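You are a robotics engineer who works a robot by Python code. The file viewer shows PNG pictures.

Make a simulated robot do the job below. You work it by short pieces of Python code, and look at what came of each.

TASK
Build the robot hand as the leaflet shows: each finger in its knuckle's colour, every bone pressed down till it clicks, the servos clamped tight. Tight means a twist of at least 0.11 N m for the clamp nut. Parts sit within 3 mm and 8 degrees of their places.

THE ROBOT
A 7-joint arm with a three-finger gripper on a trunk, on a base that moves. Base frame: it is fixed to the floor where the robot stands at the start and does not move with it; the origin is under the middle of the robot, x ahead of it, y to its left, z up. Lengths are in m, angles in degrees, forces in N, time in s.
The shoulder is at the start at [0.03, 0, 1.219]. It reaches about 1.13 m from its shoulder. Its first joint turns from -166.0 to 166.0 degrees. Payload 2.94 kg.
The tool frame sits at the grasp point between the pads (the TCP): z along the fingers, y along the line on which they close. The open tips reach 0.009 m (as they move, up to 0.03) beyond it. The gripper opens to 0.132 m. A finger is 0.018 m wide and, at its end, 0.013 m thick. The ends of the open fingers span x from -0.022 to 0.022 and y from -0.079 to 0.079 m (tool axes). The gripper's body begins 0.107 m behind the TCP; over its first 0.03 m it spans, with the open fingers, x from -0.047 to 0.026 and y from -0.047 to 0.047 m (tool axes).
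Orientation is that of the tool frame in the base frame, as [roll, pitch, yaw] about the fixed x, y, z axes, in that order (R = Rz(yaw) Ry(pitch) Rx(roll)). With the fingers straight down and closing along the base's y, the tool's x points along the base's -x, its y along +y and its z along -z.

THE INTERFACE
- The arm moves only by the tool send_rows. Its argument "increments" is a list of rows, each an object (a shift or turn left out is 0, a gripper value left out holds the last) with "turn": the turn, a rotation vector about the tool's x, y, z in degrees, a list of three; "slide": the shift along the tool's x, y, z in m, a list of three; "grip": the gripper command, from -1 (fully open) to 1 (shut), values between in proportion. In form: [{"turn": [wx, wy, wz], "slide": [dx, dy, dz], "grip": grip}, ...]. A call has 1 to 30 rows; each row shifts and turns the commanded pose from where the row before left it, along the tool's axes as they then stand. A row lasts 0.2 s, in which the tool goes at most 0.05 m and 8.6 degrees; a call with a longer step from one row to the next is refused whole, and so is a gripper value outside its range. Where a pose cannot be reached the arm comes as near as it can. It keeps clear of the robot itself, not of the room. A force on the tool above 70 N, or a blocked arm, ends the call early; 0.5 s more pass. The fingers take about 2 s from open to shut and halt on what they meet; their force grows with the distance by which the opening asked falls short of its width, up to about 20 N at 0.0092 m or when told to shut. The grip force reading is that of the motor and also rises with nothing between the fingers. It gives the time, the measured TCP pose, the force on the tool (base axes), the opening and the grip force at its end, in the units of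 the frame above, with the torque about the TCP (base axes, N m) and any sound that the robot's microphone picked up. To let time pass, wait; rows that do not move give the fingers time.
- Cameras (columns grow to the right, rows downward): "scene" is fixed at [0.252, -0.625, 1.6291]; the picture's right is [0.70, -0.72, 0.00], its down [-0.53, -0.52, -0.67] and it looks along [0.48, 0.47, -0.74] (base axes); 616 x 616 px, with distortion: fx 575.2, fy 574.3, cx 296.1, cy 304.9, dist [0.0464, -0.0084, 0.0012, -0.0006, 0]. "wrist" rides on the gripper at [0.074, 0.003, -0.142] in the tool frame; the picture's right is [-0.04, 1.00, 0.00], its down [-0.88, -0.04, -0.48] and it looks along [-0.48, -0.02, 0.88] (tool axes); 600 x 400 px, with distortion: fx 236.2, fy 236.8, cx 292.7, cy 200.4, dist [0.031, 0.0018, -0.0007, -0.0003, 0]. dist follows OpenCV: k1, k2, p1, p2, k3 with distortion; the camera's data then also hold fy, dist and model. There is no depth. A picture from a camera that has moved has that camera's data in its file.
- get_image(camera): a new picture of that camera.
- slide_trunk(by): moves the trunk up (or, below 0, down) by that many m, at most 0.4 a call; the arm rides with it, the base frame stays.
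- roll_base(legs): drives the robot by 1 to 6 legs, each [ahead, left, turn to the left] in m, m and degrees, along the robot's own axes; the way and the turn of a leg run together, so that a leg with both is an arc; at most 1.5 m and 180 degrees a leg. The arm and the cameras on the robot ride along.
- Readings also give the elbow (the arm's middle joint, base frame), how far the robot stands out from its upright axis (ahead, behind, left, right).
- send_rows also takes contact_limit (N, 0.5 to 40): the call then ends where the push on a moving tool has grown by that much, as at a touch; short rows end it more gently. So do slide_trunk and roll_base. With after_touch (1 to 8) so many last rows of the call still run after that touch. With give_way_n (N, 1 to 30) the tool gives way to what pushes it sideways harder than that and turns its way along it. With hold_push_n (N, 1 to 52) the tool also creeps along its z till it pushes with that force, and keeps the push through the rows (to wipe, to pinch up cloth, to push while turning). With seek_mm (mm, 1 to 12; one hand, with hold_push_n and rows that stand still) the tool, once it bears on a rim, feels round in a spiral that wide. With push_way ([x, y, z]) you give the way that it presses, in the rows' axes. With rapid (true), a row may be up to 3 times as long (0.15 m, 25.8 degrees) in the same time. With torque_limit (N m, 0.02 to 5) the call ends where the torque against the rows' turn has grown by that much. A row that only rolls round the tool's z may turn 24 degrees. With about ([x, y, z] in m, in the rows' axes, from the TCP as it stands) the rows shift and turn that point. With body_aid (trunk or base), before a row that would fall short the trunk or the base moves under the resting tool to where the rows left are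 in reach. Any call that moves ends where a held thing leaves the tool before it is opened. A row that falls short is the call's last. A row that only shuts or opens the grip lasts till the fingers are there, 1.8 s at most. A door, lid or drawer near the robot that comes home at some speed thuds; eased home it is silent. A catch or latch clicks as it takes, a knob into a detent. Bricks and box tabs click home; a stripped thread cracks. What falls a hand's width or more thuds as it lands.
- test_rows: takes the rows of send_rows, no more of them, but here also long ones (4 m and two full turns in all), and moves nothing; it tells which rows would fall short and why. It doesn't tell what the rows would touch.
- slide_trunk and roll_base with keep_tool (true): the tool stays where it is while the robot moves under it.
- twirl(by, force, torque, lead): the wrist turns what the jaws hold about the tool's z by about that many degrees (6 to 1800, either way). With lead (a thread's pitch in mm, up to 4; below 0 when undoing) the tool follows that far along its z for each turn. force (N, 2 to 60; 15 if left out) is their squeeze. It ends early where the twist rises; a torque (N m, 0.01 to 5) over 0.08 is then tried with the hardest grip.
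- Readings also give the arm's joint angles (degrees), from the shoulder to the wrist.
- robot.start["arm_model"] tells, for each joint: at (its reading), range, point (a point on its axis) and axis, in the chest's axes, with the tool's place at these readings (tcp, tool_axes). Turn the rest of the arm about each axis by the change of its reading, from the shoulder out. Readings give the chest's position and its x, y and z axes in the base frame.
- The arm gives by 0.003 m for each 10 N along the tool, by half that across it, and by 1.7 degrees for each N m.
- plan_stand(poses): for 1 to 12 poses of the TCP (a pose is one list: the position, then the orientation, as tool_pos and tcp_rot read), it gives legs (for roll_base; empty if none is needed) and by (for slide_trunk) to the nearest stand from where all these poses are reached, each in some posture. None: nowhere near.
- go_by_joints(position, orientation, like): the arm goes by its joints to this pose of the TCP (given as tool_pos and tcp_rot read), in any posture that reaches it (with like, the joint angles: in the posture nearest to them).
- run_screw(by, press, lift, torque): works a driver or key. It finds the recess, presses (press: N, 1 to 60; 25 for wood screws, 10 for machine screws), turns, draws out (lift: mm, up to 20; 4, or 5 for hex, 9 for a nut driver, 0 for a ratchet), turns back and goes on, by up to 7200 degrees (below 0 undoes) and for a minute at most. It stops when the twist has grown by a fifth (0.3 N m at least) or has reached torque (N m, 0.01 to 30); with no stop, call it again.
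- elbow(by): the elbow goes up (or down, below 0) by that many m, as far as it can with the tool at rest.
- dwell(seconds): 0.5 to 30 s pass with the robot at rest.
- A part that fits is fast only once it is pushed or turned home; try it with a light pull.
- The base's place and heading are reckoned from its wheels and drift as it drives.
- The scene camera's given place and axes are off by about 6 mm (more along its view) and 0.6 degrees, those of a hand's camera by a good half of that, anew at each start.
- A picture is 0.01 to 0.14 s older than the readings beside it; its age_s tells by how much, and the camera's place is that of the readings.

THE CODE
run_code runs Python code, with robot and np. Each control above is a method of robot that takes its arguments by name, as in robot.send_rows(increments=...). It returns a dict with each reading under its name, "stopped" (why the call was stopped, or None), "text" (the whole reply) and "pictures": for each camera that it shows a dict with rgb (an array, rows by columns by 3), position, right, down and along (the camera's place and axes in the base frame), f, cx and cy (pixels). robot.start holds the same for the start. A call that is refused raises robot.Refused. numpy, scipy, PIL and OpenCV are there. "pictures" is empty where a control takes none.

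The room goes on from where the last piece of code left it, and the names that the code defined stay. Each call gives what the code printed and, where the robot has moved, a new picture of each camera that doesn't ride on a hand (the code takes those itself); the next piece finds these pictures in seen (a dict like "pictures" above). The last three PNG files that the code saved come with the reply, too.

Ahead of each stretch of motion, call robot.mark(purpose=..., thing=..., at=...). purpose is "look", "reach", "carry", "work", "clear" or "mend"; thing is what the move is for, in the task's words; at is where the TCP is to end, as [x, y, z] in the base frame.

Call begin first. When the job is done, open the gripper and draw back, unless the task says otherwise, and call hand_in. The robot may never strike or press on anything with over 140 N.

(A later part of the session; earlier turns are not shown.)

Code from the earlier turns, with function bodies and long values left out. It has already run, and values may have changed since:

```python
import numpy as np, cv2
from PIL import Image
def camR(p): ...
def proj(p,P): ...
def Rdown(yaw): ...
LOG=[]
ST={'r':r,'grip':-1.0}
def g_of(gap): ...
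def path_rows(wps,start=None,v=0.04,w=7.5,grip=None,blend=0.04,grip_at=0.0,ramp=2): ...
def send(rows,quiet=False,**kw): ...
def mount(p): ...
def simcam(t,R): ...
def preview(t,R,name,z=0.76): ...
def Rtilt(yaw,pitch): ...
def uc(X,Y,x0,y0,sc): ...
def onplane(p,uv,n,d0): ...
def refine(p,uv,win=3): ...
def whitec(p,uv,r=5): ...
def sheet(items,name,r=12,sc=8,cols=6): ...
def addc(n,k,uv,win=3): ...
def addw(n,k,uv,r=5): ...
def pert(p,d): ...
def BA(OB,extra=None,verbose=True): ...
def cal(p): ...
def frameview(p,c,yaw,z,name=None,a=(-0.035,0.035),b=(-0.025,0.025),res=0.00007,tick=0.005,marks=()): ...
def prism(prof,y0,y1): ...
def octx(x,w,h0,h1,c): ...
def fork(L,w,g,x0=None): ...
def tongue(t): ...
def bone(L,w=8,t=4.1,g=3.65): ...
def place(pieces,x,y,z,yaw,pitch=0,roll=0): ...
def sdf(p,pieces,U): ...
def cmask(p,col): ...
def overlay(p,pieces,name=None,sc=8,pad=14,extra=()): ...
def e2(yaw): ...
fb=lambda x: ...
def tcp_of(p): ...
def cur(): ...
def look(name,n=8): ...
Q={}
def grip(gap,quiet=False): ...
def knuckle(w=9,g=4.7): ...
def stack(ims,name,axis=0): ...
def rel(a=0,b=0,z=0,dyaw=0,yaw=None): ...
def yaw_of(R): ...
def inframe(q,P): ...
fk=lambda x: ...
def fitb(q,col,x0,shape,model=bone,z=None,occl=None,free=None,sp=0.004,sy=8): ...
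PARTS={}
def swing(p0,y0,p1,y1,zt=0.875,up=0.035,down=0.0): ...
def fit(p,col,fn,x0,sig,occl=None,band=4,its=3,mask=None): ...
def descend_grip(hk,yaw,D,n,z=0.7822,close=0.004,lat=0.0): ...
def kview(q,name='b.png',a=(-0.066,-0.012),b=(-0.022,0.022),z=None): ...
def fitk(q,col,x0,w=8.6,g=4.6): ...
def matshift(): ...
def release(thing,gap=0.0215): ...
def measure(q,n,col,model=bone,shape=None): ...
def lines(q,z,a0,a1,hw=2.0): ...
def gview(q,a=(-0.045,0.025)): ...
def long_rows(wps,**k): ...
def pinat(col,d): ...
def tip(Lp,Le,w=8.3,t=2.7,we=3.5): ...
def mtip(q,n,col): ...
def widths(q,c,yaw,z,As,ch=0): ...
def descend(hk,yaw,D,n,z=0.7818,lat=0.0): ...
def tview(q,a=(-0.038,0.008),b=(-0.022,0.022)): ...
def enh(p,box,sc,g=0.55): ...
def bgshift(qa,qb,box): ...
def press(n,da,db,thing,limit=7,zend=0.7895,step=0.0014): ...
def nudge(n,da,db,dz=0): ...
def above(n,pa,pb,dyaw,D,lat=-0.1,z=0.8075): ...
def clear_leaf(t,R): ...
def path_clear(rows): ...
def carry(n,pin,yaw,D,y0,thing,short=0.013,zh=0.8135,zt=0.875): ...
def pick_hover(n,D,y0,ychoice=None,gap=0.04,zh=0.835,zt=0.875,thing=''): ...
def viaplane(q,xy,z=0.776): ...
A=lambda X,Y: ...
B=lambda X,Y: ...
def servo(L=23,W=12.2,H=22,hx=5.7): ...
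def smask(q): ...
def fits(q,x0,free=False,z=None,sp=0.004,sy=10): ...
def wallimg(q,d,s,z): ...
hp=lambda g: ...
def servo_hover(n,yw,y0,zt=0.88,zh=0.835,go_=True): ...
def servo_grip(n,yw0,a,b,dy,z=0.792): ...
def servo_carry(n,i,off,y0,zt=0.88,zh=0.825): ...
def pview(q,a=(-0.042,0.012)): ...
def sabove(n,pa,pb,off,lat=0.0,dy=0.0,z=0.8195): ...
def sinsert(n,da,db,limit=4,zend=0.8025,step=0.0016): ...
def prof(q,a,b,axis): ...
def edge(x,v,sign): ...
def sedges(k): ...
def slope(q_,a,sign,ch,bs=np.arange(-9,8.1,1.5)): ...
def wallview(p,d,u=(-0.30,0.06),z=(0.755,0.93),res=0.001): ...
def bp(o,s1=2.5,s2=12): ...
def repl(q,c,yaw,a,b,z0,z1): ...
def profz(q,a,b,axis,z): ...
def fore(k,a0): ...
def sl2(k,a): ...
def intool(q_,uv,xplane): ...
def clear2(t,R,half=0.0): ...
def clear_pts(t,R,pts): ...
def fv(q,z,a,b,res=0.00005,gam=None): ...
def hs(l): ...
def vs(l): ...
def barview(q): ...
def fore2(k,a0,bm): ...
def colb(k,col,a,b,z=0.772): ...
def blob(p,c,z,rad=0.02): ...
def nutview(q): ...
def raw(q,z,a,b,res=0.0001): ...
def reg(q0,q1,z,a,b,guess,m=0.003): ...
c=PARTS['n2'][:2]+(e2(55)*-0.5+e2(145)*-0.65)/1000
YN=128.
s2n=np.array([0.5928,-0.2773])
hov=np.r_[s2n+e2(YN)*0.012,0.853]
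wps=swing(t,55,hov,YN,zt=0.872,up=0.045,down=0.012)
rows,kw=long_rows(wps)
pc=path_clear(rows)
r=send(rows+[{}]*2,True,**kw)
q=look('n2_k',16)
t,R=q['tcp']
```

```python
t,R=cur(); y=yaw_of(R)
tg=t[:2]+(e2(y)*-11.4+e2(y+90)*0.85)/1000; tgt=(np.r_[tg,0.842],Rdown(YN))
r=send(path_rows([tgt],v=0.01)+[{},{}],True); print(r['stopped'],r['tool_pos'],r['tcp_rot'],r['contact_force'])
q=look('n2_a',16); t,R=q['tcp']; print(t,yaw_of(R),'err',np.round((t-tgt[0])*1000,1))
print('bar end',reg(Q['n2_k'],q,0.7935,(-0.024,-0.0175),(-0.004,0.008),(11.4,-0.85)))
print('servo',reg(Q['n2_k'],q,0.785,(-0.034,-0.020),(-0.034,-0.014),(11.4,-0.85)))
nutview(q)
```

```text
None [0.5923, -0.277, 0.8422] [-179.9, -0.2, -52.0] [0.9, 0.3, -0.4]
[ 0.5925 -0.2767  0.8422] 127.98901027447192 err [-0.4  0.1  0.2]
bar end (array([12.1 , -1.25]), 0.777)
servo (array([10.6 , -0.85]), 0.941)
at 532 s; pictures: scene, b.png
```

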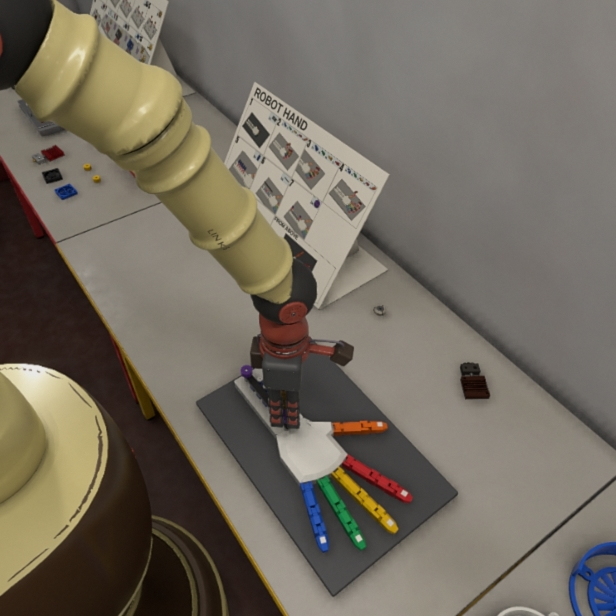

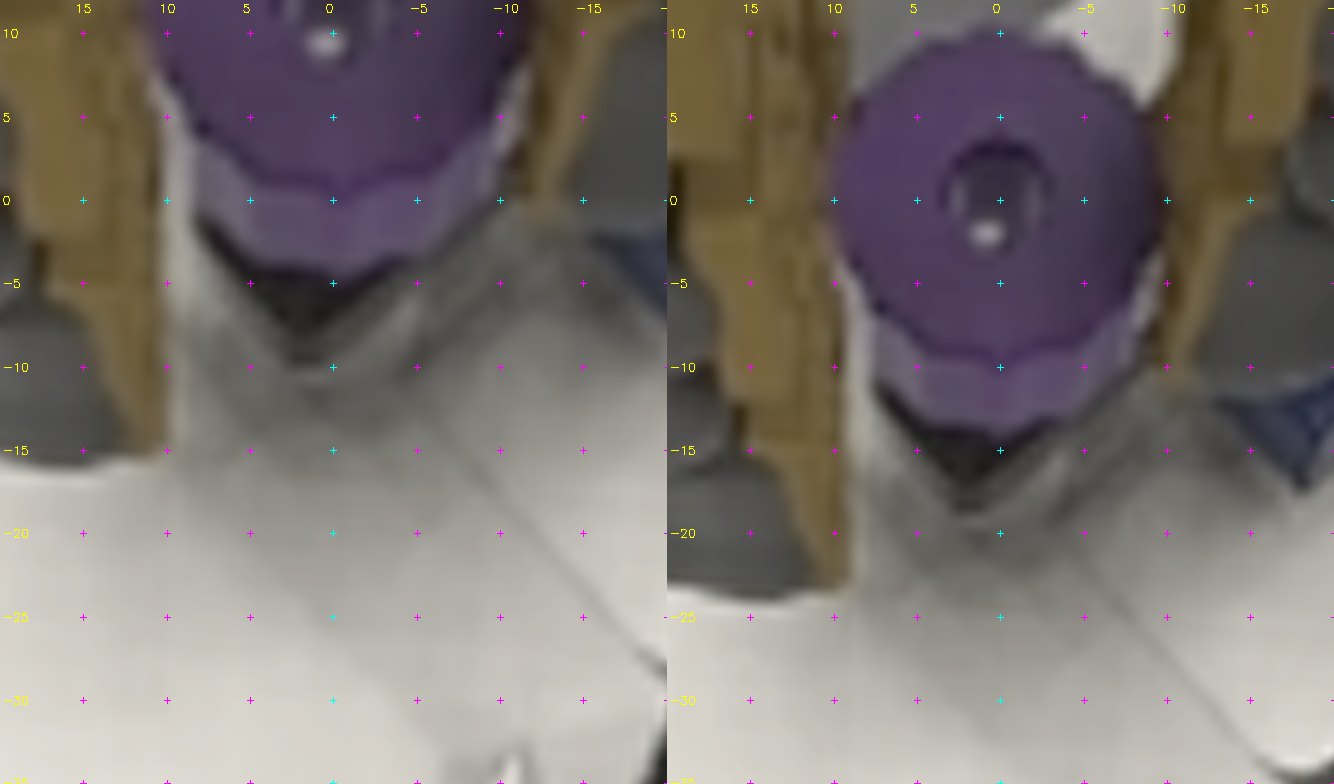

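```python
rows=[{'slide':[0.0007,0.0,0]},{'slide':[0,0,0.0003]}]+[{'slide':[0,0,0.001]}]*13
r=send(rows,True,contact_limit=3); print(r['stopped'],r['tool_pos'],r['tcp_rot'],r['contact_force'],r['torque'],[l for l in r['text'].split('\n') if 'heard' in l])
q=look('n2_p',16); t,R=q['tcp']; print(t,yaw_of(R))
print('servo',reg(Q['n2_k'],q,0.785,(-0.034,-0.023),(-0.034,-0.014),(11.4,-0.85)))
nutview(q)
```

```text
stopped in row 13: the force on the tool changed by as much as was asked; the commanded pose now lies on the row's line, as far along as the tool got [0.5921, -0.277, 0.8321] [-179.9, -0.3, -52.0] [-1.8, -1.2, -0.8] [-0.01, 0.02, 0.03] []
[ 0.5931 -0.2777  0.8321] 127.96135382375375
servo (array([8.8 , 1.45]), 0.944)
at 535 s; pictures: scene, b.png
```

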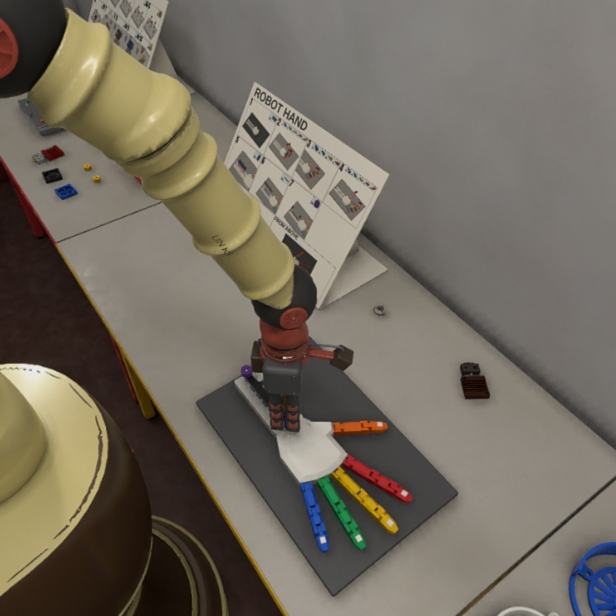

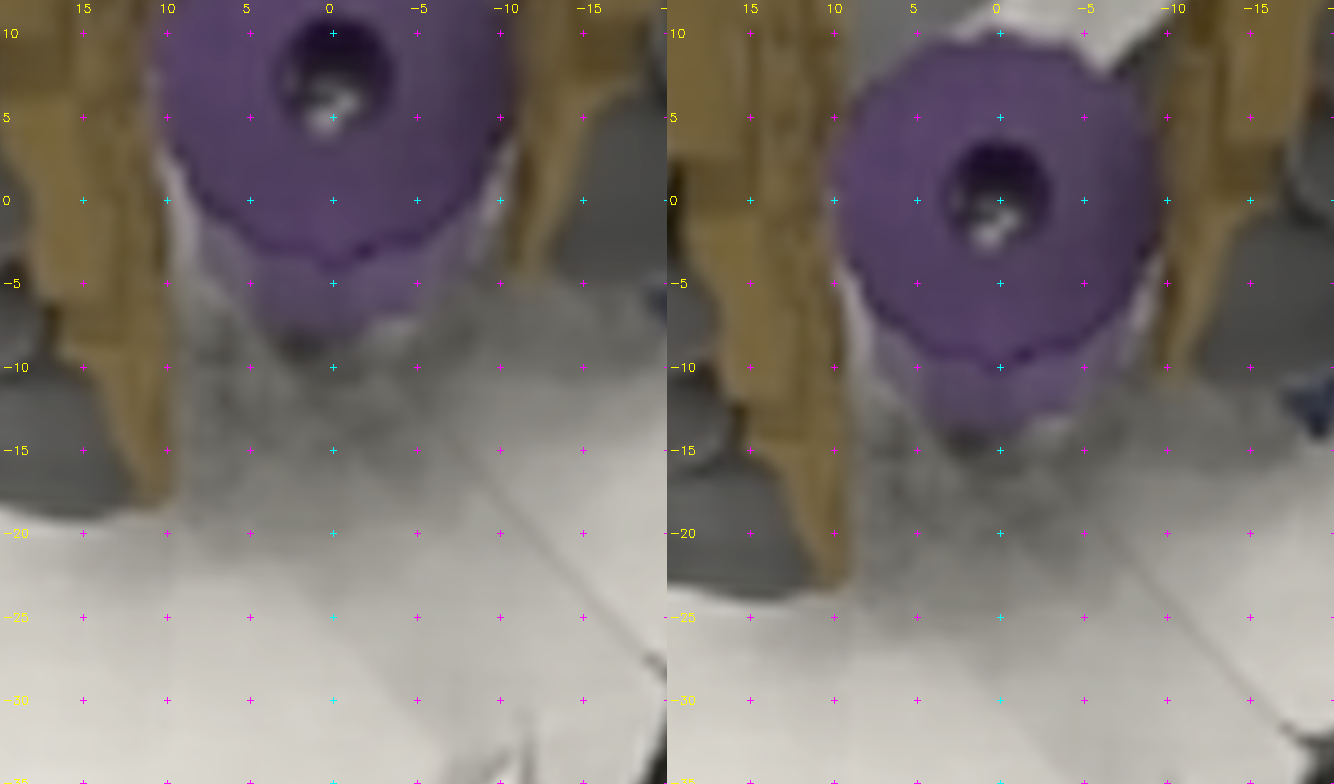

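```python
t0,R0=cur(); robot.mark(purpose='work',thing='clamp nut',at=[float(t0[0]),float(t0[1]),0.8272])
rows=[{'turn':[0,0,a]} for a in [8,16]+[20]*14+[10,4]]
r=send(rows,True,hold_push_n=3,torque_limit=0.08,about=[-0.0003,0.0003,0]); print(r['stopped'],r['tool_pos'],r['tcp_rot'],r['contact_force'],r['torque'],r['joint angles'],[l for l in r['text'].split('\n') if 'heard' in l])
q=look('n2_t',8)
if not r['stopped']:
    r=robot.twirl(by=1800,force=15,torque=0.15,lead=1.0); ST['r']=r; LOG.append(r['text']); print(r['text'])
q=look('n2_w',16); t,R=q['tcp']; print(t,yaw_of(R),(t-t0)*1000)
Image.fromarray(hs([fv(q,0.7935,(-0.035,0.02),(-0.025,0.025),0.00007),fv(q,0.805,(-0.035,0.02),(-0.025,0.025),0.00007)])).save('b.png')
```

```text
None [0.5931, -0.2757, 0.8317] [179.7, 0.3, -10.2] [-1.2, -1.9, 1.9] [0.01, 0.06, -0.03] [28.5, 3.1, 41.9, 109.7, -0.7, 25.4, 162.4] []
clock: 603.5
tool_pos: [0.5921, -0.2762, 0.8287]
tcp_rot: [-180.0, 0.4, -0.5]
contact_force: [-0.4, 0.9, 0.3]
mean force: [0.42, 0.61, -0.69]
torque: [0.0, -0.01, 0.02]
finger_gap: 0.0296
grasp_force: 0.1
joint angles: [28.6, 3.6, 41.7, 109.8, -0.3, 25.1, 152.2]
elbow: [0.4012, -0.1738, 1.4563]
trunk travel left (down, up): [-0.168, 0.372]
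robot x, y, heading: [0.196, -0.0776, -0.0]
stands out: [0.492, 0.294, 0.273, 0.27]
chest position: [0.2004, -0.0783, 1.1033]
chest axes: [[1.0, 0.0009, -0.0033], [-0.0009, 1.0, 0.0006], [0.0033, -0.0006, 1.0]]
fingers rolled: 1070.0
strokes: 7
[ 0.593  -0.2768  0.8285] 179.4776421310675 [-0.1822  0.9082 -3.5513]
at 604 s; pictures: scene, b.png
```

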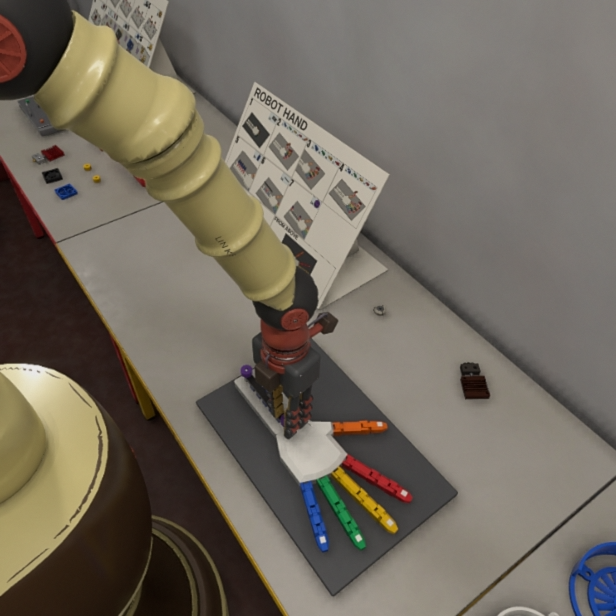

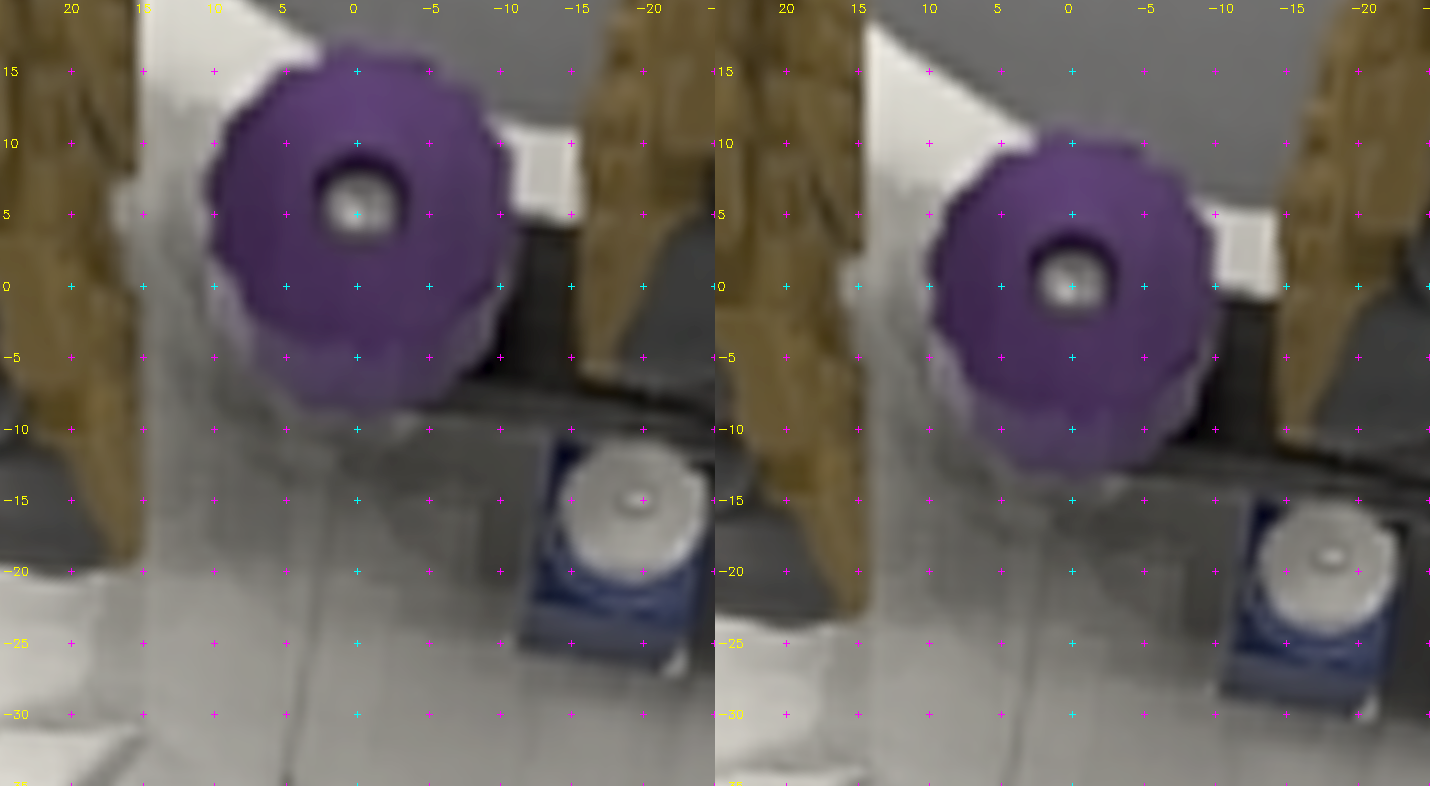

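```python
t0,R0=cur()
r=robot.twirl(by=720,force=20,torque=0.15,lead=1.0); ST['r']=r; LOG.append(r['text']); print(r['text'])
q=look('n2_w2',16); t,R=q['tcp']; print(t,yaw_of(R),(t-t0)*1000)
Image.fromarray(hs([fv(q,0.7935,(-0.035,0.02),(-0.025,0.025),0.00007),fv(q,0.805,(-0.035,0.02),(-0.025,0.025),0.00007)])).save('b.png'); matshift()
```

```text
clock: 625.9
tool_pos: [0.5923, -0.2761, 0.829]
tcp_rot: [-179.1, -0.2, 66.9]
contact_force: [0.3, 0.4, -0.3]
mean force: [0.27, 0.01, -0.43]
torque: [-0.01, 0.0, 0.0]
finger_gap: 0.0296
grasp_force: 0.0
joint angles: [28.8, 4.0, 41.2, 109.7, 0.6, 25.7, 83.8]
elbow: [0.4072, -0.1775, 1.4573]
trunk travel left (down, up): [-0.168, 0.372]
robot x, y, heading: [0.196, -0.0776, -0.0]
stands out: [0.463, 0.294, 0.273, 0.27]
chest position: [0.2004, -0.0783, 1.1033]
chest axes: [[1.0, 0.0009, -0.0033], [-0.0009, 1.0, 0.0006], [0.0033, -0.0006, 1.0]]
fingers rolled: 155.0
strokes: 3
stopped: the twist at the wrist rose to the torque asked for
[ 0.5929 -0.2766  0.8288] -113.06276941732277 [-0.0198  0.2097  0.2583]
[('A', array([-0.19,  0.05])), ('B', array([-0.43,  0.01])), ('C', array([0., 0.])), ('D', array([-0.48,  0.41]))]
at 626 s; pictures: scene, b.png
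```

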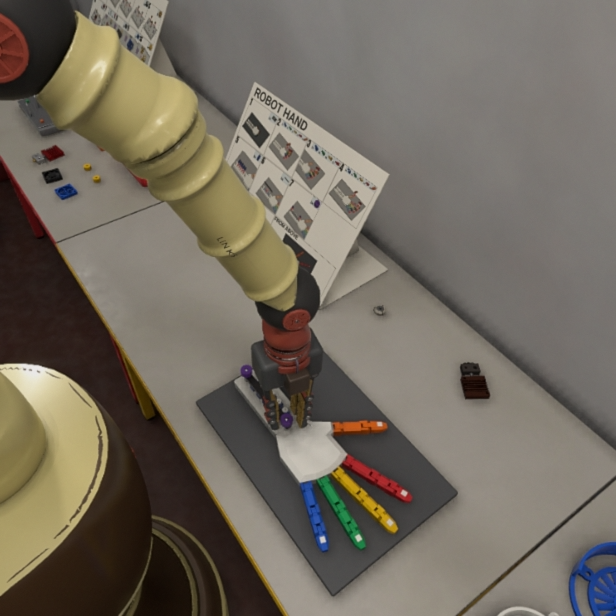

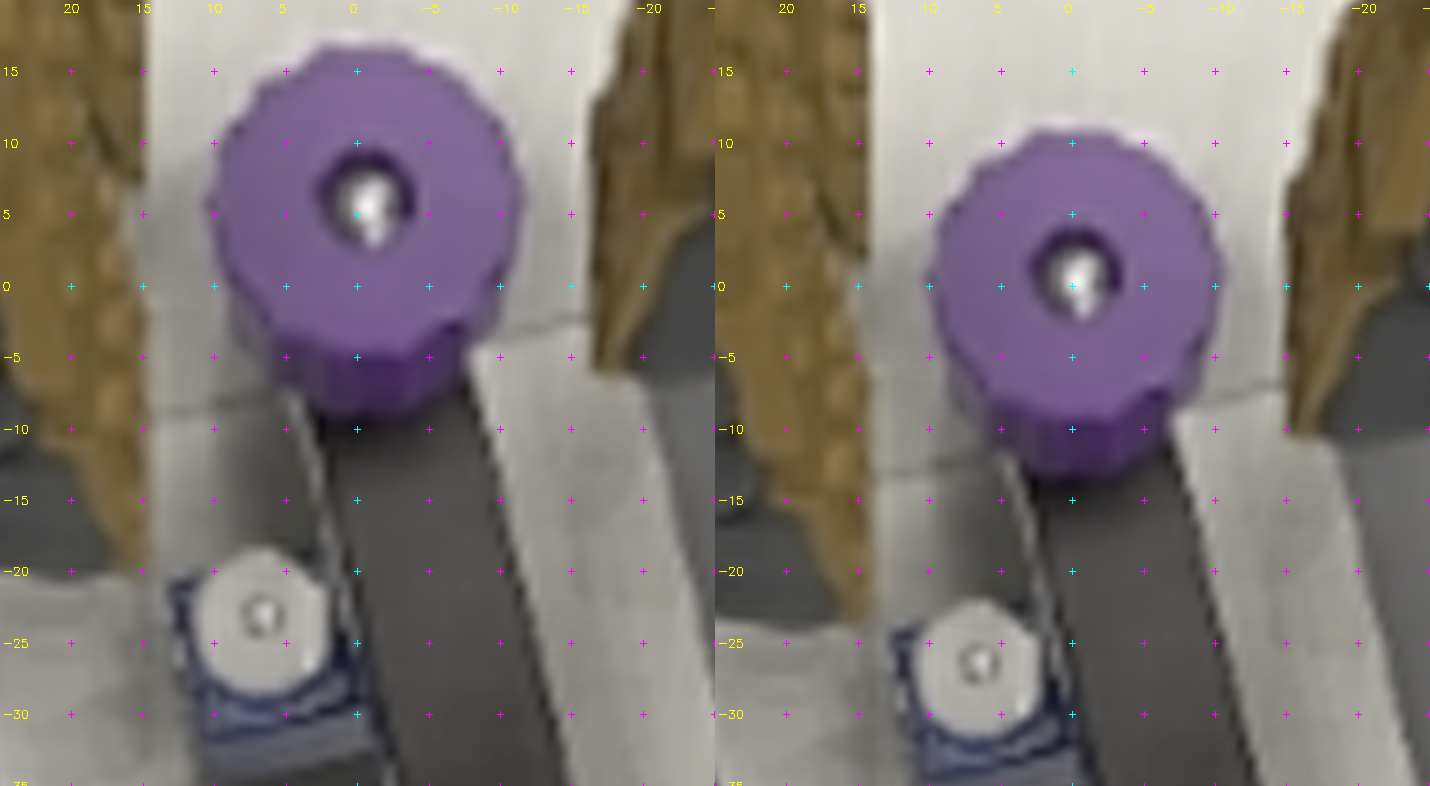

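```python
t,R=cur(); y0=yaw_of(R); c1=np.array([0.6137,-0.1585]); y1=-45.
wps=[(t+[0,0,0.022],Rdown(y0)),(np.r_[(t[:2]+c1)/2,0.858],Rdown((y0+y1)/2)),(np.r_[c1,0.851],Rdown(y1)),(np.r_[c1,0.843],Rdown(y1))]
rows=path_rows(wps,v=0.03,w=8,blend=0.012,grip=g_of(0.032),grip_at=0.3)
robot.mark(purpose='reach',thing='clamp nut',at=[float(c1[0]),float(c1[1]),0.829])
r=send(rows+[{}],True); print(r['stopped'],r['tool_pos'],r['tcp_rot'],r['joint angles'],len(rows))
q=look('n1_h2',12); t,R=q['tcp']; y=yaw_of(R)
m=cmask(q,'purple'); frameview(q,t,y,0.805,'b.png',a=(-0.02,0.02),b=(-0.022,0.022),res=0.00005); print(t,y)
```

```text
None [0.6132, -0.1561, 0.8431] [-179.9, 0.2, 134.9] [11.7, -0.2, 41.2, 113.9, -0.5, 24.8, 33.9] 12
[ 0.6131 -0.1573  0.8431] -45.17639464354983
at 629 s; pictures: scene, b.png
```

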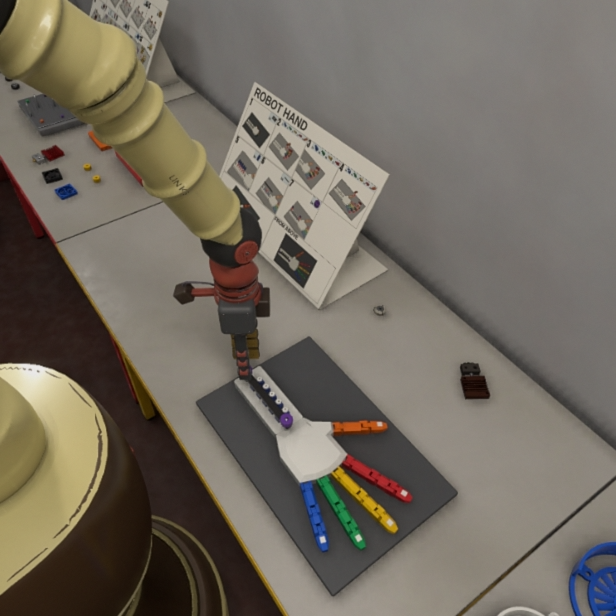

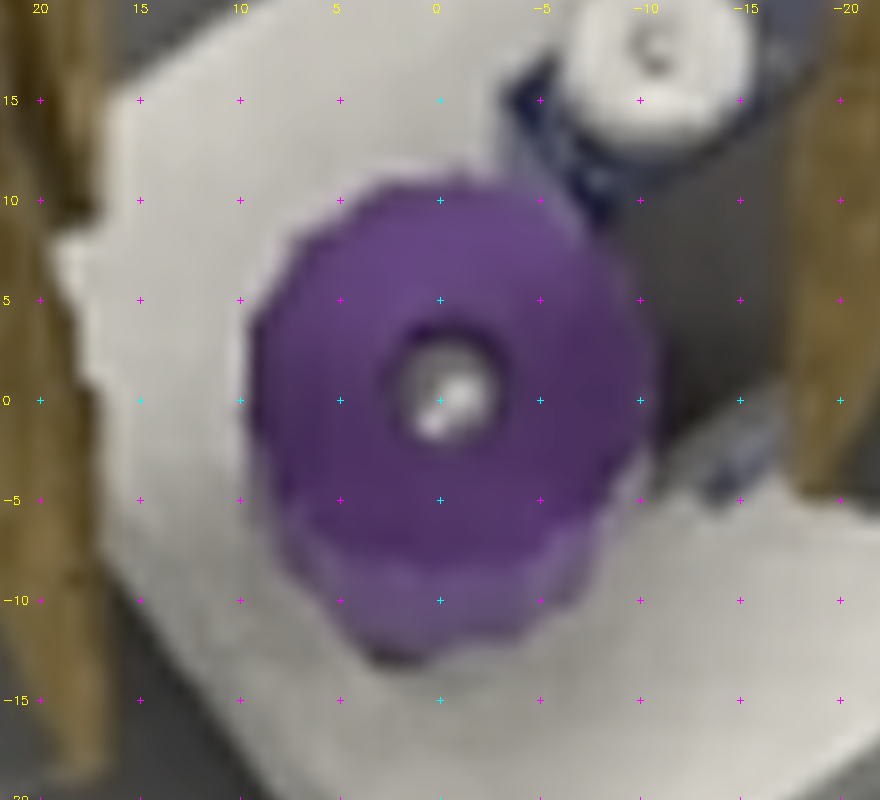

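```python
t,R=cur(); y=yaw_of(R); c=t[:2]+(e2(y)*0.9+e2(y+90)*-0.6)/1000; tgt=(np.r_[c,0.8285],Rdown(y))
r=send(path_rows([tgt],v=0.01,ramp=1)+[{}],True); print(r['stopped'],r['tool_pos'],r['tcp_rot'],r['contact_force'])
qa=look('n1_b',12)
robot.mark(purpose='work',thing='clamp nut',at=[float(c[0]),float(c[1]),0.8285])
r=robot.twirl(by=360,force=20,torque=0.15,lead=1.0); ST['r']=r; LOG.append(r['text']); print(r['text'])
q=look('n1_w4',12)
def nutphase(q):
    t,R=q['tcp']; y=yaw_of(R); o=raw(q,0.805,(-0.016,0.016),(-0.016,0.016),0.0001); return frameview(q,t,0,0.805,None,a=(-0.02,0.02),b=(-0.02,0.02),res=0.00008)
Image.fromarray(hs([nutphase(Q[k]) for k in ['n1_w3','n1_b','n1_w4']])).save('b.png')
```

```text
None [0.6132, -0.1573, 0.8275] [179.7, 0.2, 135.3] [0.9, -0.3, 0.6]
clock: 642.9
tool_pos: [0.6135, -0.1574, 0.8277]
tcp_rot: [-179.6, -0.3, 97.4]
contact_force: [-0.3, -0.6, 0.1]
mean force: [-0.09, -0.02, 0.2]
torque: [-0.03, 0.02, -0.01]
finger_gap: 0.0302
grasp_force: 0.1
joint angles: [12.1, 1.6, 42.1, 113.0, 0.6, 23.6, 70.0]
elbow: [0.4138, -0.1164, 1.4591]
trunk travel left (down, up): [-0.168, 0.372]
robot x, y, heading: [0.196, -0.0776, -0.0]
stands out: [0.476, 0.294, 0.275, 0.27]
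chest position: [0.2025, -0.0773, 1.1037]
chest axes: [[1.0, 0.0008, -0.0034], [-0.0008, 1.0, -0.0003], [0.0034, 0.0003, 1.0]]
fingers rolled: 38.0
strokes: 2
stopped: the twist at the wrist rose to the torque asked for
at 643 s; pictures: scene, b.png
```

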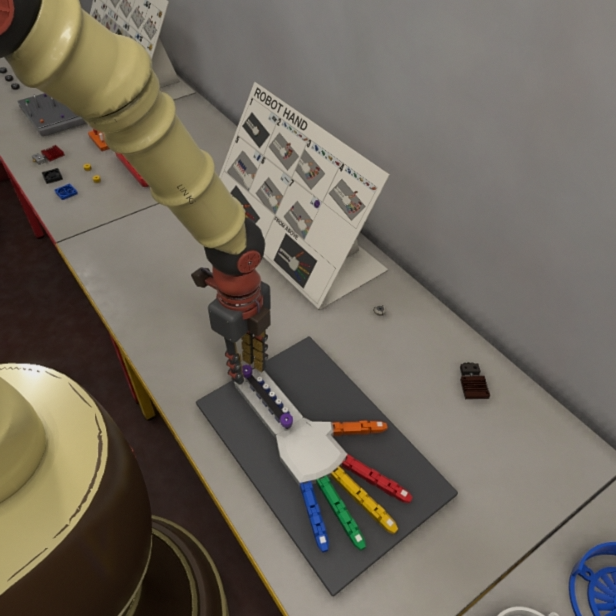

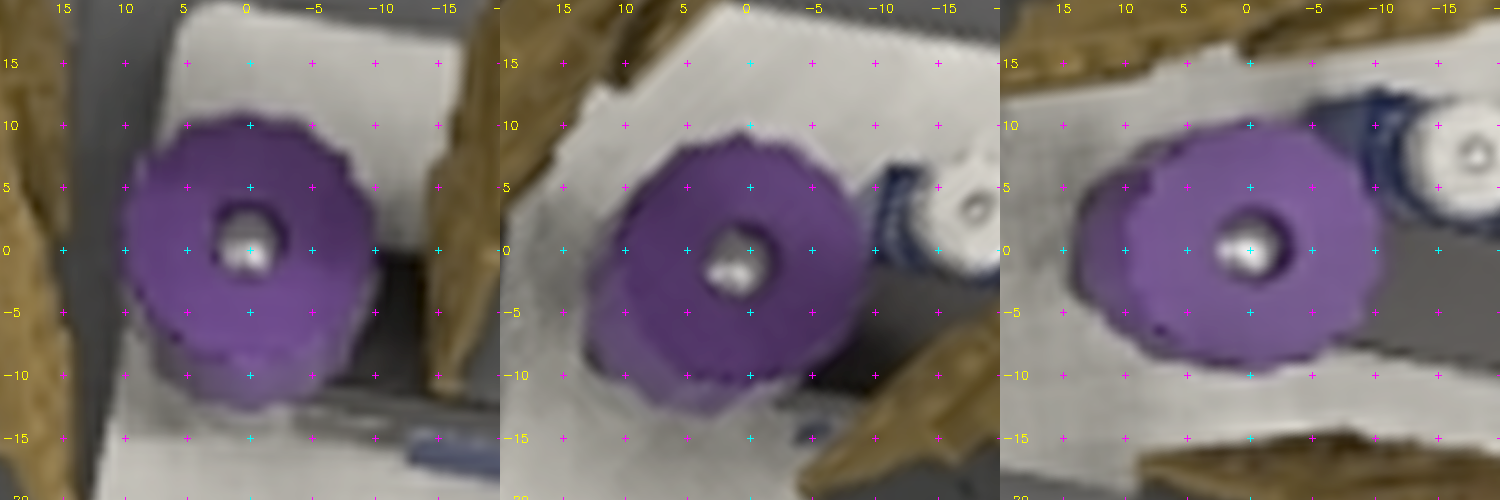

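```python
from scipy.ndimage import map_coordinates
def flutes(k,z=0.805,plot=None):
    q_=Q[k]; t,R=q_['tcp']; y=yaw_of(R); im=q_['rgb'].astype(float)
    ch=((im[...,2]+im[...,0])/2-im[...,1])/(im.mean(2)+15)
    th=np.radians(np.arange(y-95,y+95,1.5)); c=t[:2]+e2(y)*0.0005
    for it in range(3):
        rr=np.arange(0.0075,0.0128,0.00005); P=np.stack([c[0]+rr[None]*np.cos(th)[:,None],c[1]+rr[None]*np.sin(th)[:,None],np.full((len(th),len(rr)),z)],-1); uv=proj(q_,P)
        prof_=np.stack([map_coordinates(im[...,j],[uv[...,1],uv[...,0]],order=3) for j in range(3)],-1)
        ins=prof_[:,:10].mean(1,keepdims=True); out=prof_[:,-10:].mean(1,keepdims=True); d=out-ins
        f=((prof_-ins)*d).sum(-1)/(d*d).sum(-1); rad=rr[0]+(1-np.clip(f,0,1)).sum(1)*0.00005; w=np.clip(np.linalg.norm(d[:,0],axis=1)/60,0,1)
        A=np.c_[np.ones_like(th),np.cos(th),np.sin(th)]; co=np.linalg.lstsq(A*w[:,None],rad*w,rcond=None)[0]; c=c+co[1:]
    res=rad-A@co; from scipy.ndimage import gaussian_filter1d as g1; res=res-g1(res,10)
    out=[]
    for N in (12,14,15,16,18):
        z_=(w*res*np.exp(1j*N*th)).sum()/w.sum()*2; out.append((N,round(abs(z_)*1000,2),round(np.degrees(np.angle(z_))/N%(360/N),1)))
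    print(k,round(y,1),'r',round(co[0]*1000,2),[(a,float(b),float(c_)) for a,b,c_ in out])
for k in ['n1_w','n1_w2','n1_w3','n1_h2','n1_b','n1_w4','n2_w','n2_w2']: flutes(k)
```

```text
n1_w -163.5 r 10.38 [(12, 0.09, 18.1), (14, 0.17, 0.1), (15, 0.22, 12.2), (16, 0.14, 1.0), (18, 0.13, 10.0)]
n1_w2 28.6 r 10.56 [(12, 0.05, 16.5), (14, 0.19, 4.5), (15, 0.05, 2.7), (16, 0.09, 0.9), (18, 0.03, 10.3)]
n1_w3 0.9 r 10.3 [(12, 0.15, 9.0), (14, 0.12, 2.2), (15, 0.02, 23.6), (16, 0.06, 16.4), (18, 0.08, 18.6)]
n1_h2 -45.2 r 10.29 [(12, 0.01, 18.5), (14, 0.13, 3.6), (15, 0.11, 3.3), (16, 0.11, 2.0), (18, 0.1, 14.9)]
n1_b -44.7 r 10.21 [(12, 0.06, 2.8), (14, 0.1, 5.1), (15, 0.15, 6.2), (16, 0.2, 4.2), (18, 0.14, 16.4)]
n1_w4 -82.6 r 10.46 [(12, 0.15, 15.8), (14, 0.04, 2.4), (15, 0.03, 11.0), (16, 0.03, 1.2), (18, 0.11, 5.5)]
n2_w 179.5 r 10.28 [(12, 0.06, 21.1), (14, 0.35, 4.9), (15, 0.25, 16.1), (16, 0.05, 14.7), (18, 0.06, 8.2)]
n2_w2 -113.1 r 10.56 [(12, 0.08, 15.7), (14, 0.19, 6.1), (15, 0.18, 22.1), (16, 0.05, 13.2), (18, 0.05, 4.5)]
at 643 s; pictures: none, as the robot has not moved
```

```python
def tq(n=6):
    v=[]
    for i in range(n):
        r=robot.dwell(seconds=0.5); v.append(r['torque'][2]); ST['r']=r
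    return np.round(v,2),round(float(np.mean(v)),3)
r=send([{'grip':1.0}],True); j0=r['joint angles'][6]; print(r['finger_gap'],r['grasp_force'],r['torque'],r['contact_force'],j0)
r=send([{'turn':[0,0,1.0]}]*24,True,torque_limit=0.13); print(r['stopped'],r['torque'],r['contact_force'],r['finger_gap'],'turned',round(r['joint angles'][6]-j0,1),[l for l in r['text'].split('\n') if 'heard' in l])
print(tq(4))
```

```text
0.0192 20.4 [0.0, 0.06, 0.01] [0.0, -1.4, -0.4] 70.3
stopped in row 3: the torque grew by the amount asked; the commanded pose is now the measured one [-0.04, -0.05, -0.11] [2.1, -0.8, 0.4] 0.0192 turned 1.7 []
(array([ 0.  , -0.09, -0.02, -0.06]), -0.042)
at 647 s; pictures: scene
```

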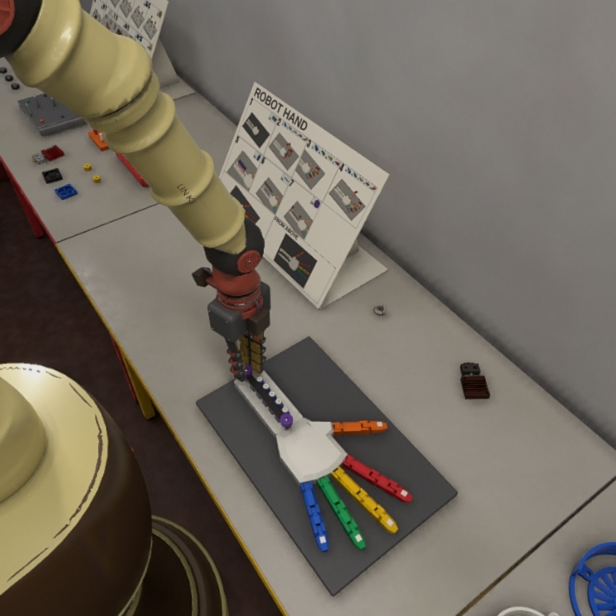

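```python
release('clamp nut',0.032)
t,R=cur(); y0=yaw_of(R); c2=np.array([0.5925,-0.2769])
wps=[(t+[0,0,0.022],Rdown(y0)),(np.r_[(t[:2]+c2)/2,0.856],Rdown(y0)),(np.r_[c2,0.851],Rdown(y0)),(np.r_[c2,0.842],Rdown(y0))]
rows=path_rows(wps,v=0.03,w=8,blend=0.012)
robot.mark(purpose='reach',thing='clamp nut',at=[float(c2[0]),float(c2[1]),0.8285])
r=send(rows+[{}],True); print(r['stopped'],r['tool_pos'],r['tcp_rot'],r['joint angles'],len(rows))
q=look('n2_h2',12); t,R=q['tcp']; y=yaw_of(R)
frameview(q,t,y,0.805,'b.png',a=(-0.02,0.02),b=(-0.022,0.022),res=0.00005); print(t,y)
```

```text
released 0.0316 [-0.7, -0.7, 0.1] [0.6127, -0.1576, 0.8269]
None [0.5925, -0.2767, 0.8415] [-179.9, -0.1, 96.1] [29.0, 2.4, 40.4, 110.7, 0.3, 26.4, 54.7] 8
[ 0.5932 -0.2774  0.8419] -83.93543573228918
at 650 s; pictures: scene, b.png
```

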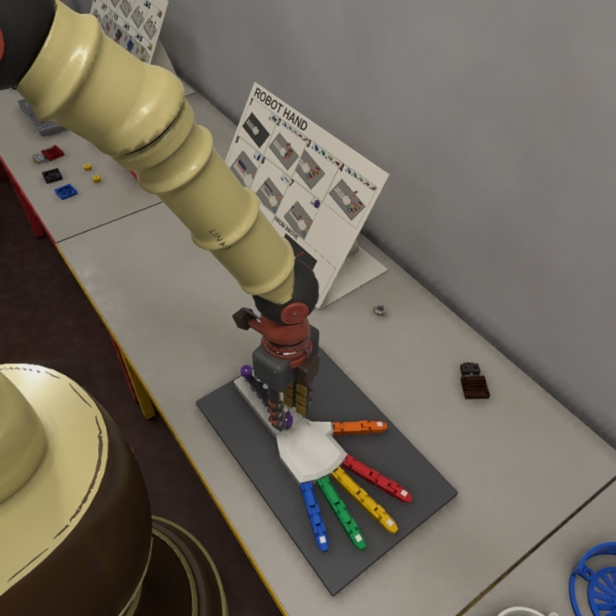

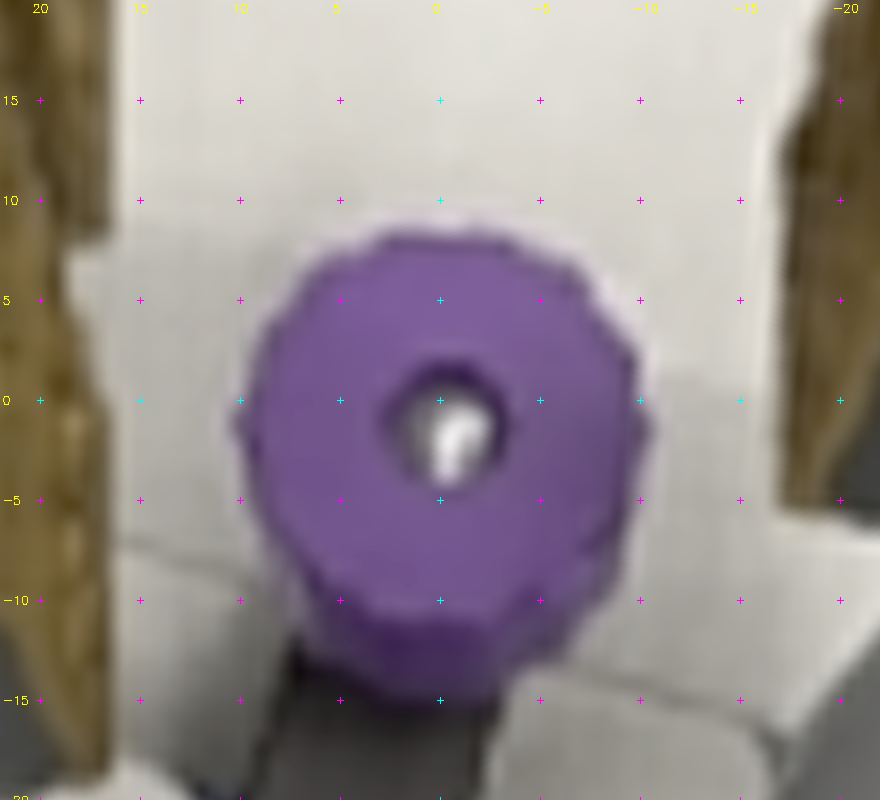

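```python
t,R=cur(); y=yaw_of(R); c=t[:2]+(e2(y)*-1.3+e2(y+90)*-0.45)/1000; tgt=(np.r_[c,0.8282],Rdown(y))
r=send(path_rows([tgt],v=0.01,ramp=1)+[{},{'grip':1.0}],True); j0=r['joint angles'][6]; print(r['stopped'],r['tool_pos'],r['finger_gap'],r['grasp_force'],r['torque'],r['contact_force'],j0)
robot.mark(purpose='work',thing='clamp nut',at=[float(c[0]),float(c[1]),0.8282])
r=send([{'turn':[0,0,1.0]}]*3,True); print(r['stopped'],r['torque'],r['contact_force'],r['finger_gap'],'turned',round(r['joint angles'][6]-j0,1),[l for l in r['text'].split('\n') if 'heard' in l])
print(tq(5))
```

```text
None [0.5923, -0.2755, 0.8283] 0.0192 20.0 [0.02, -0.01, -0.06] [0.7, 1.4, 1.1] 54.9
None [0.03, 0.06, 0.16] [-2.3, 0.9, 0.6] 0.0192 turned 2.7 []
(array([ 0.07,  0.12,  0.07,  0.08, -0.02]), 0.064)
at 655 s; pictures: scene
```

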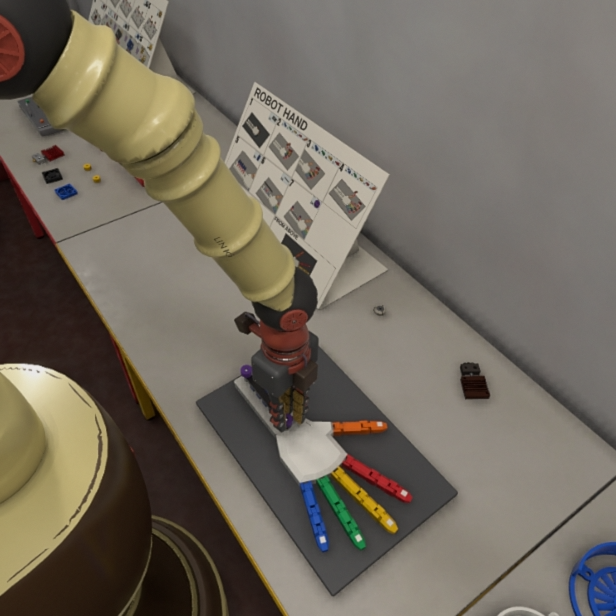

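```python
for i in range(2):
    r=send([{'turn':[0,0,1.25]}]*2,True); print(r['clock'],r['stopped'],r['torque'],r['contact_force'],r['finger_gap'],'turned',round(r['joint angles'][6]-j0,1),[l for l in r['text'].split('\n') if 'heard' in l])
    if r['torque'][2]>0.22: break
```

```text
656.0 None [0.04, 0.05, 0.14] [-3.2, 0.5, 0.0] 0.0192 turned 5.7 []
656.7 None [0.06, 0.05, 0.15] [-3.7, 1.8, 0.3] 0.0192 turned 7.8 []
at 657 s; pictures: scene
```

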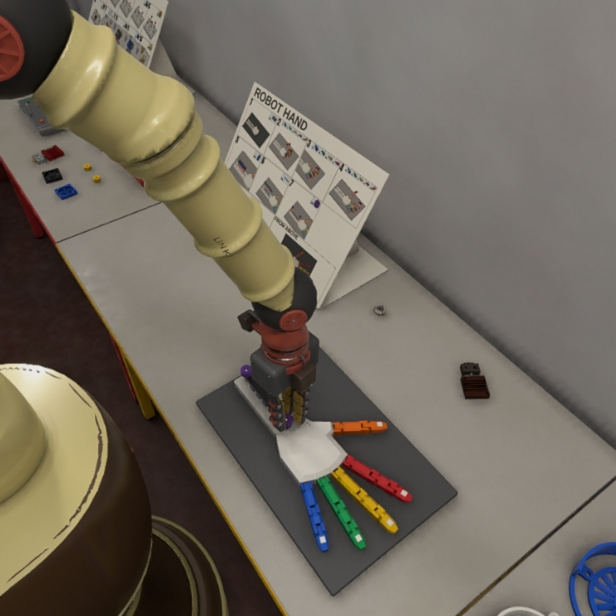

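```python
t,R=cur(); y0=yaw_of(R); end=np.array([0.61,-0.20,0.96])
robot.mark(purpose='clear',thing='clamp nut',at=[float(x) for x in end])
r=grip(0.032,True); print(r['finger_gap'],r['contact_force'])
t,R=cur()
rows=path_rows([(t+[0,0,0.04],Rdown(y0)),(end,Rdown(-100))],v=0.035,blend=0.02,grip=-1.0,grip_at=0.4)
r=send(rows+[{},{},{'grip':-1.0}],True); print(r['stopped'],r['tool_pos'],r['tcp_rot'],r['finger_gap'])
q=look('final',20); Image.fromarray(q['rgb']).resize((1500,1000),Image.BICUBIC).save('a.png')
frameview(q,(0.59,-0.31),-100.1,0.775,'b.png',a=(-0.18,0.21),b=(-0.13,0.18),res=0.0003,tick=0.05); matshift()
```

```text
0.0316 [-0.2, 0.2, -0.6]
None [0.6091, -0.2, 0.9613] [179.7, 0.1, 80.2] 0.1318
[('A', array([-0.19,  0.03])), ('B', array([-0.42,  0.07])), ('C', array([-0.64,  0.02])), ('D', array([-0.51,  0.45]))]
at 660 s; pictures: scene, a.png, b.png
```

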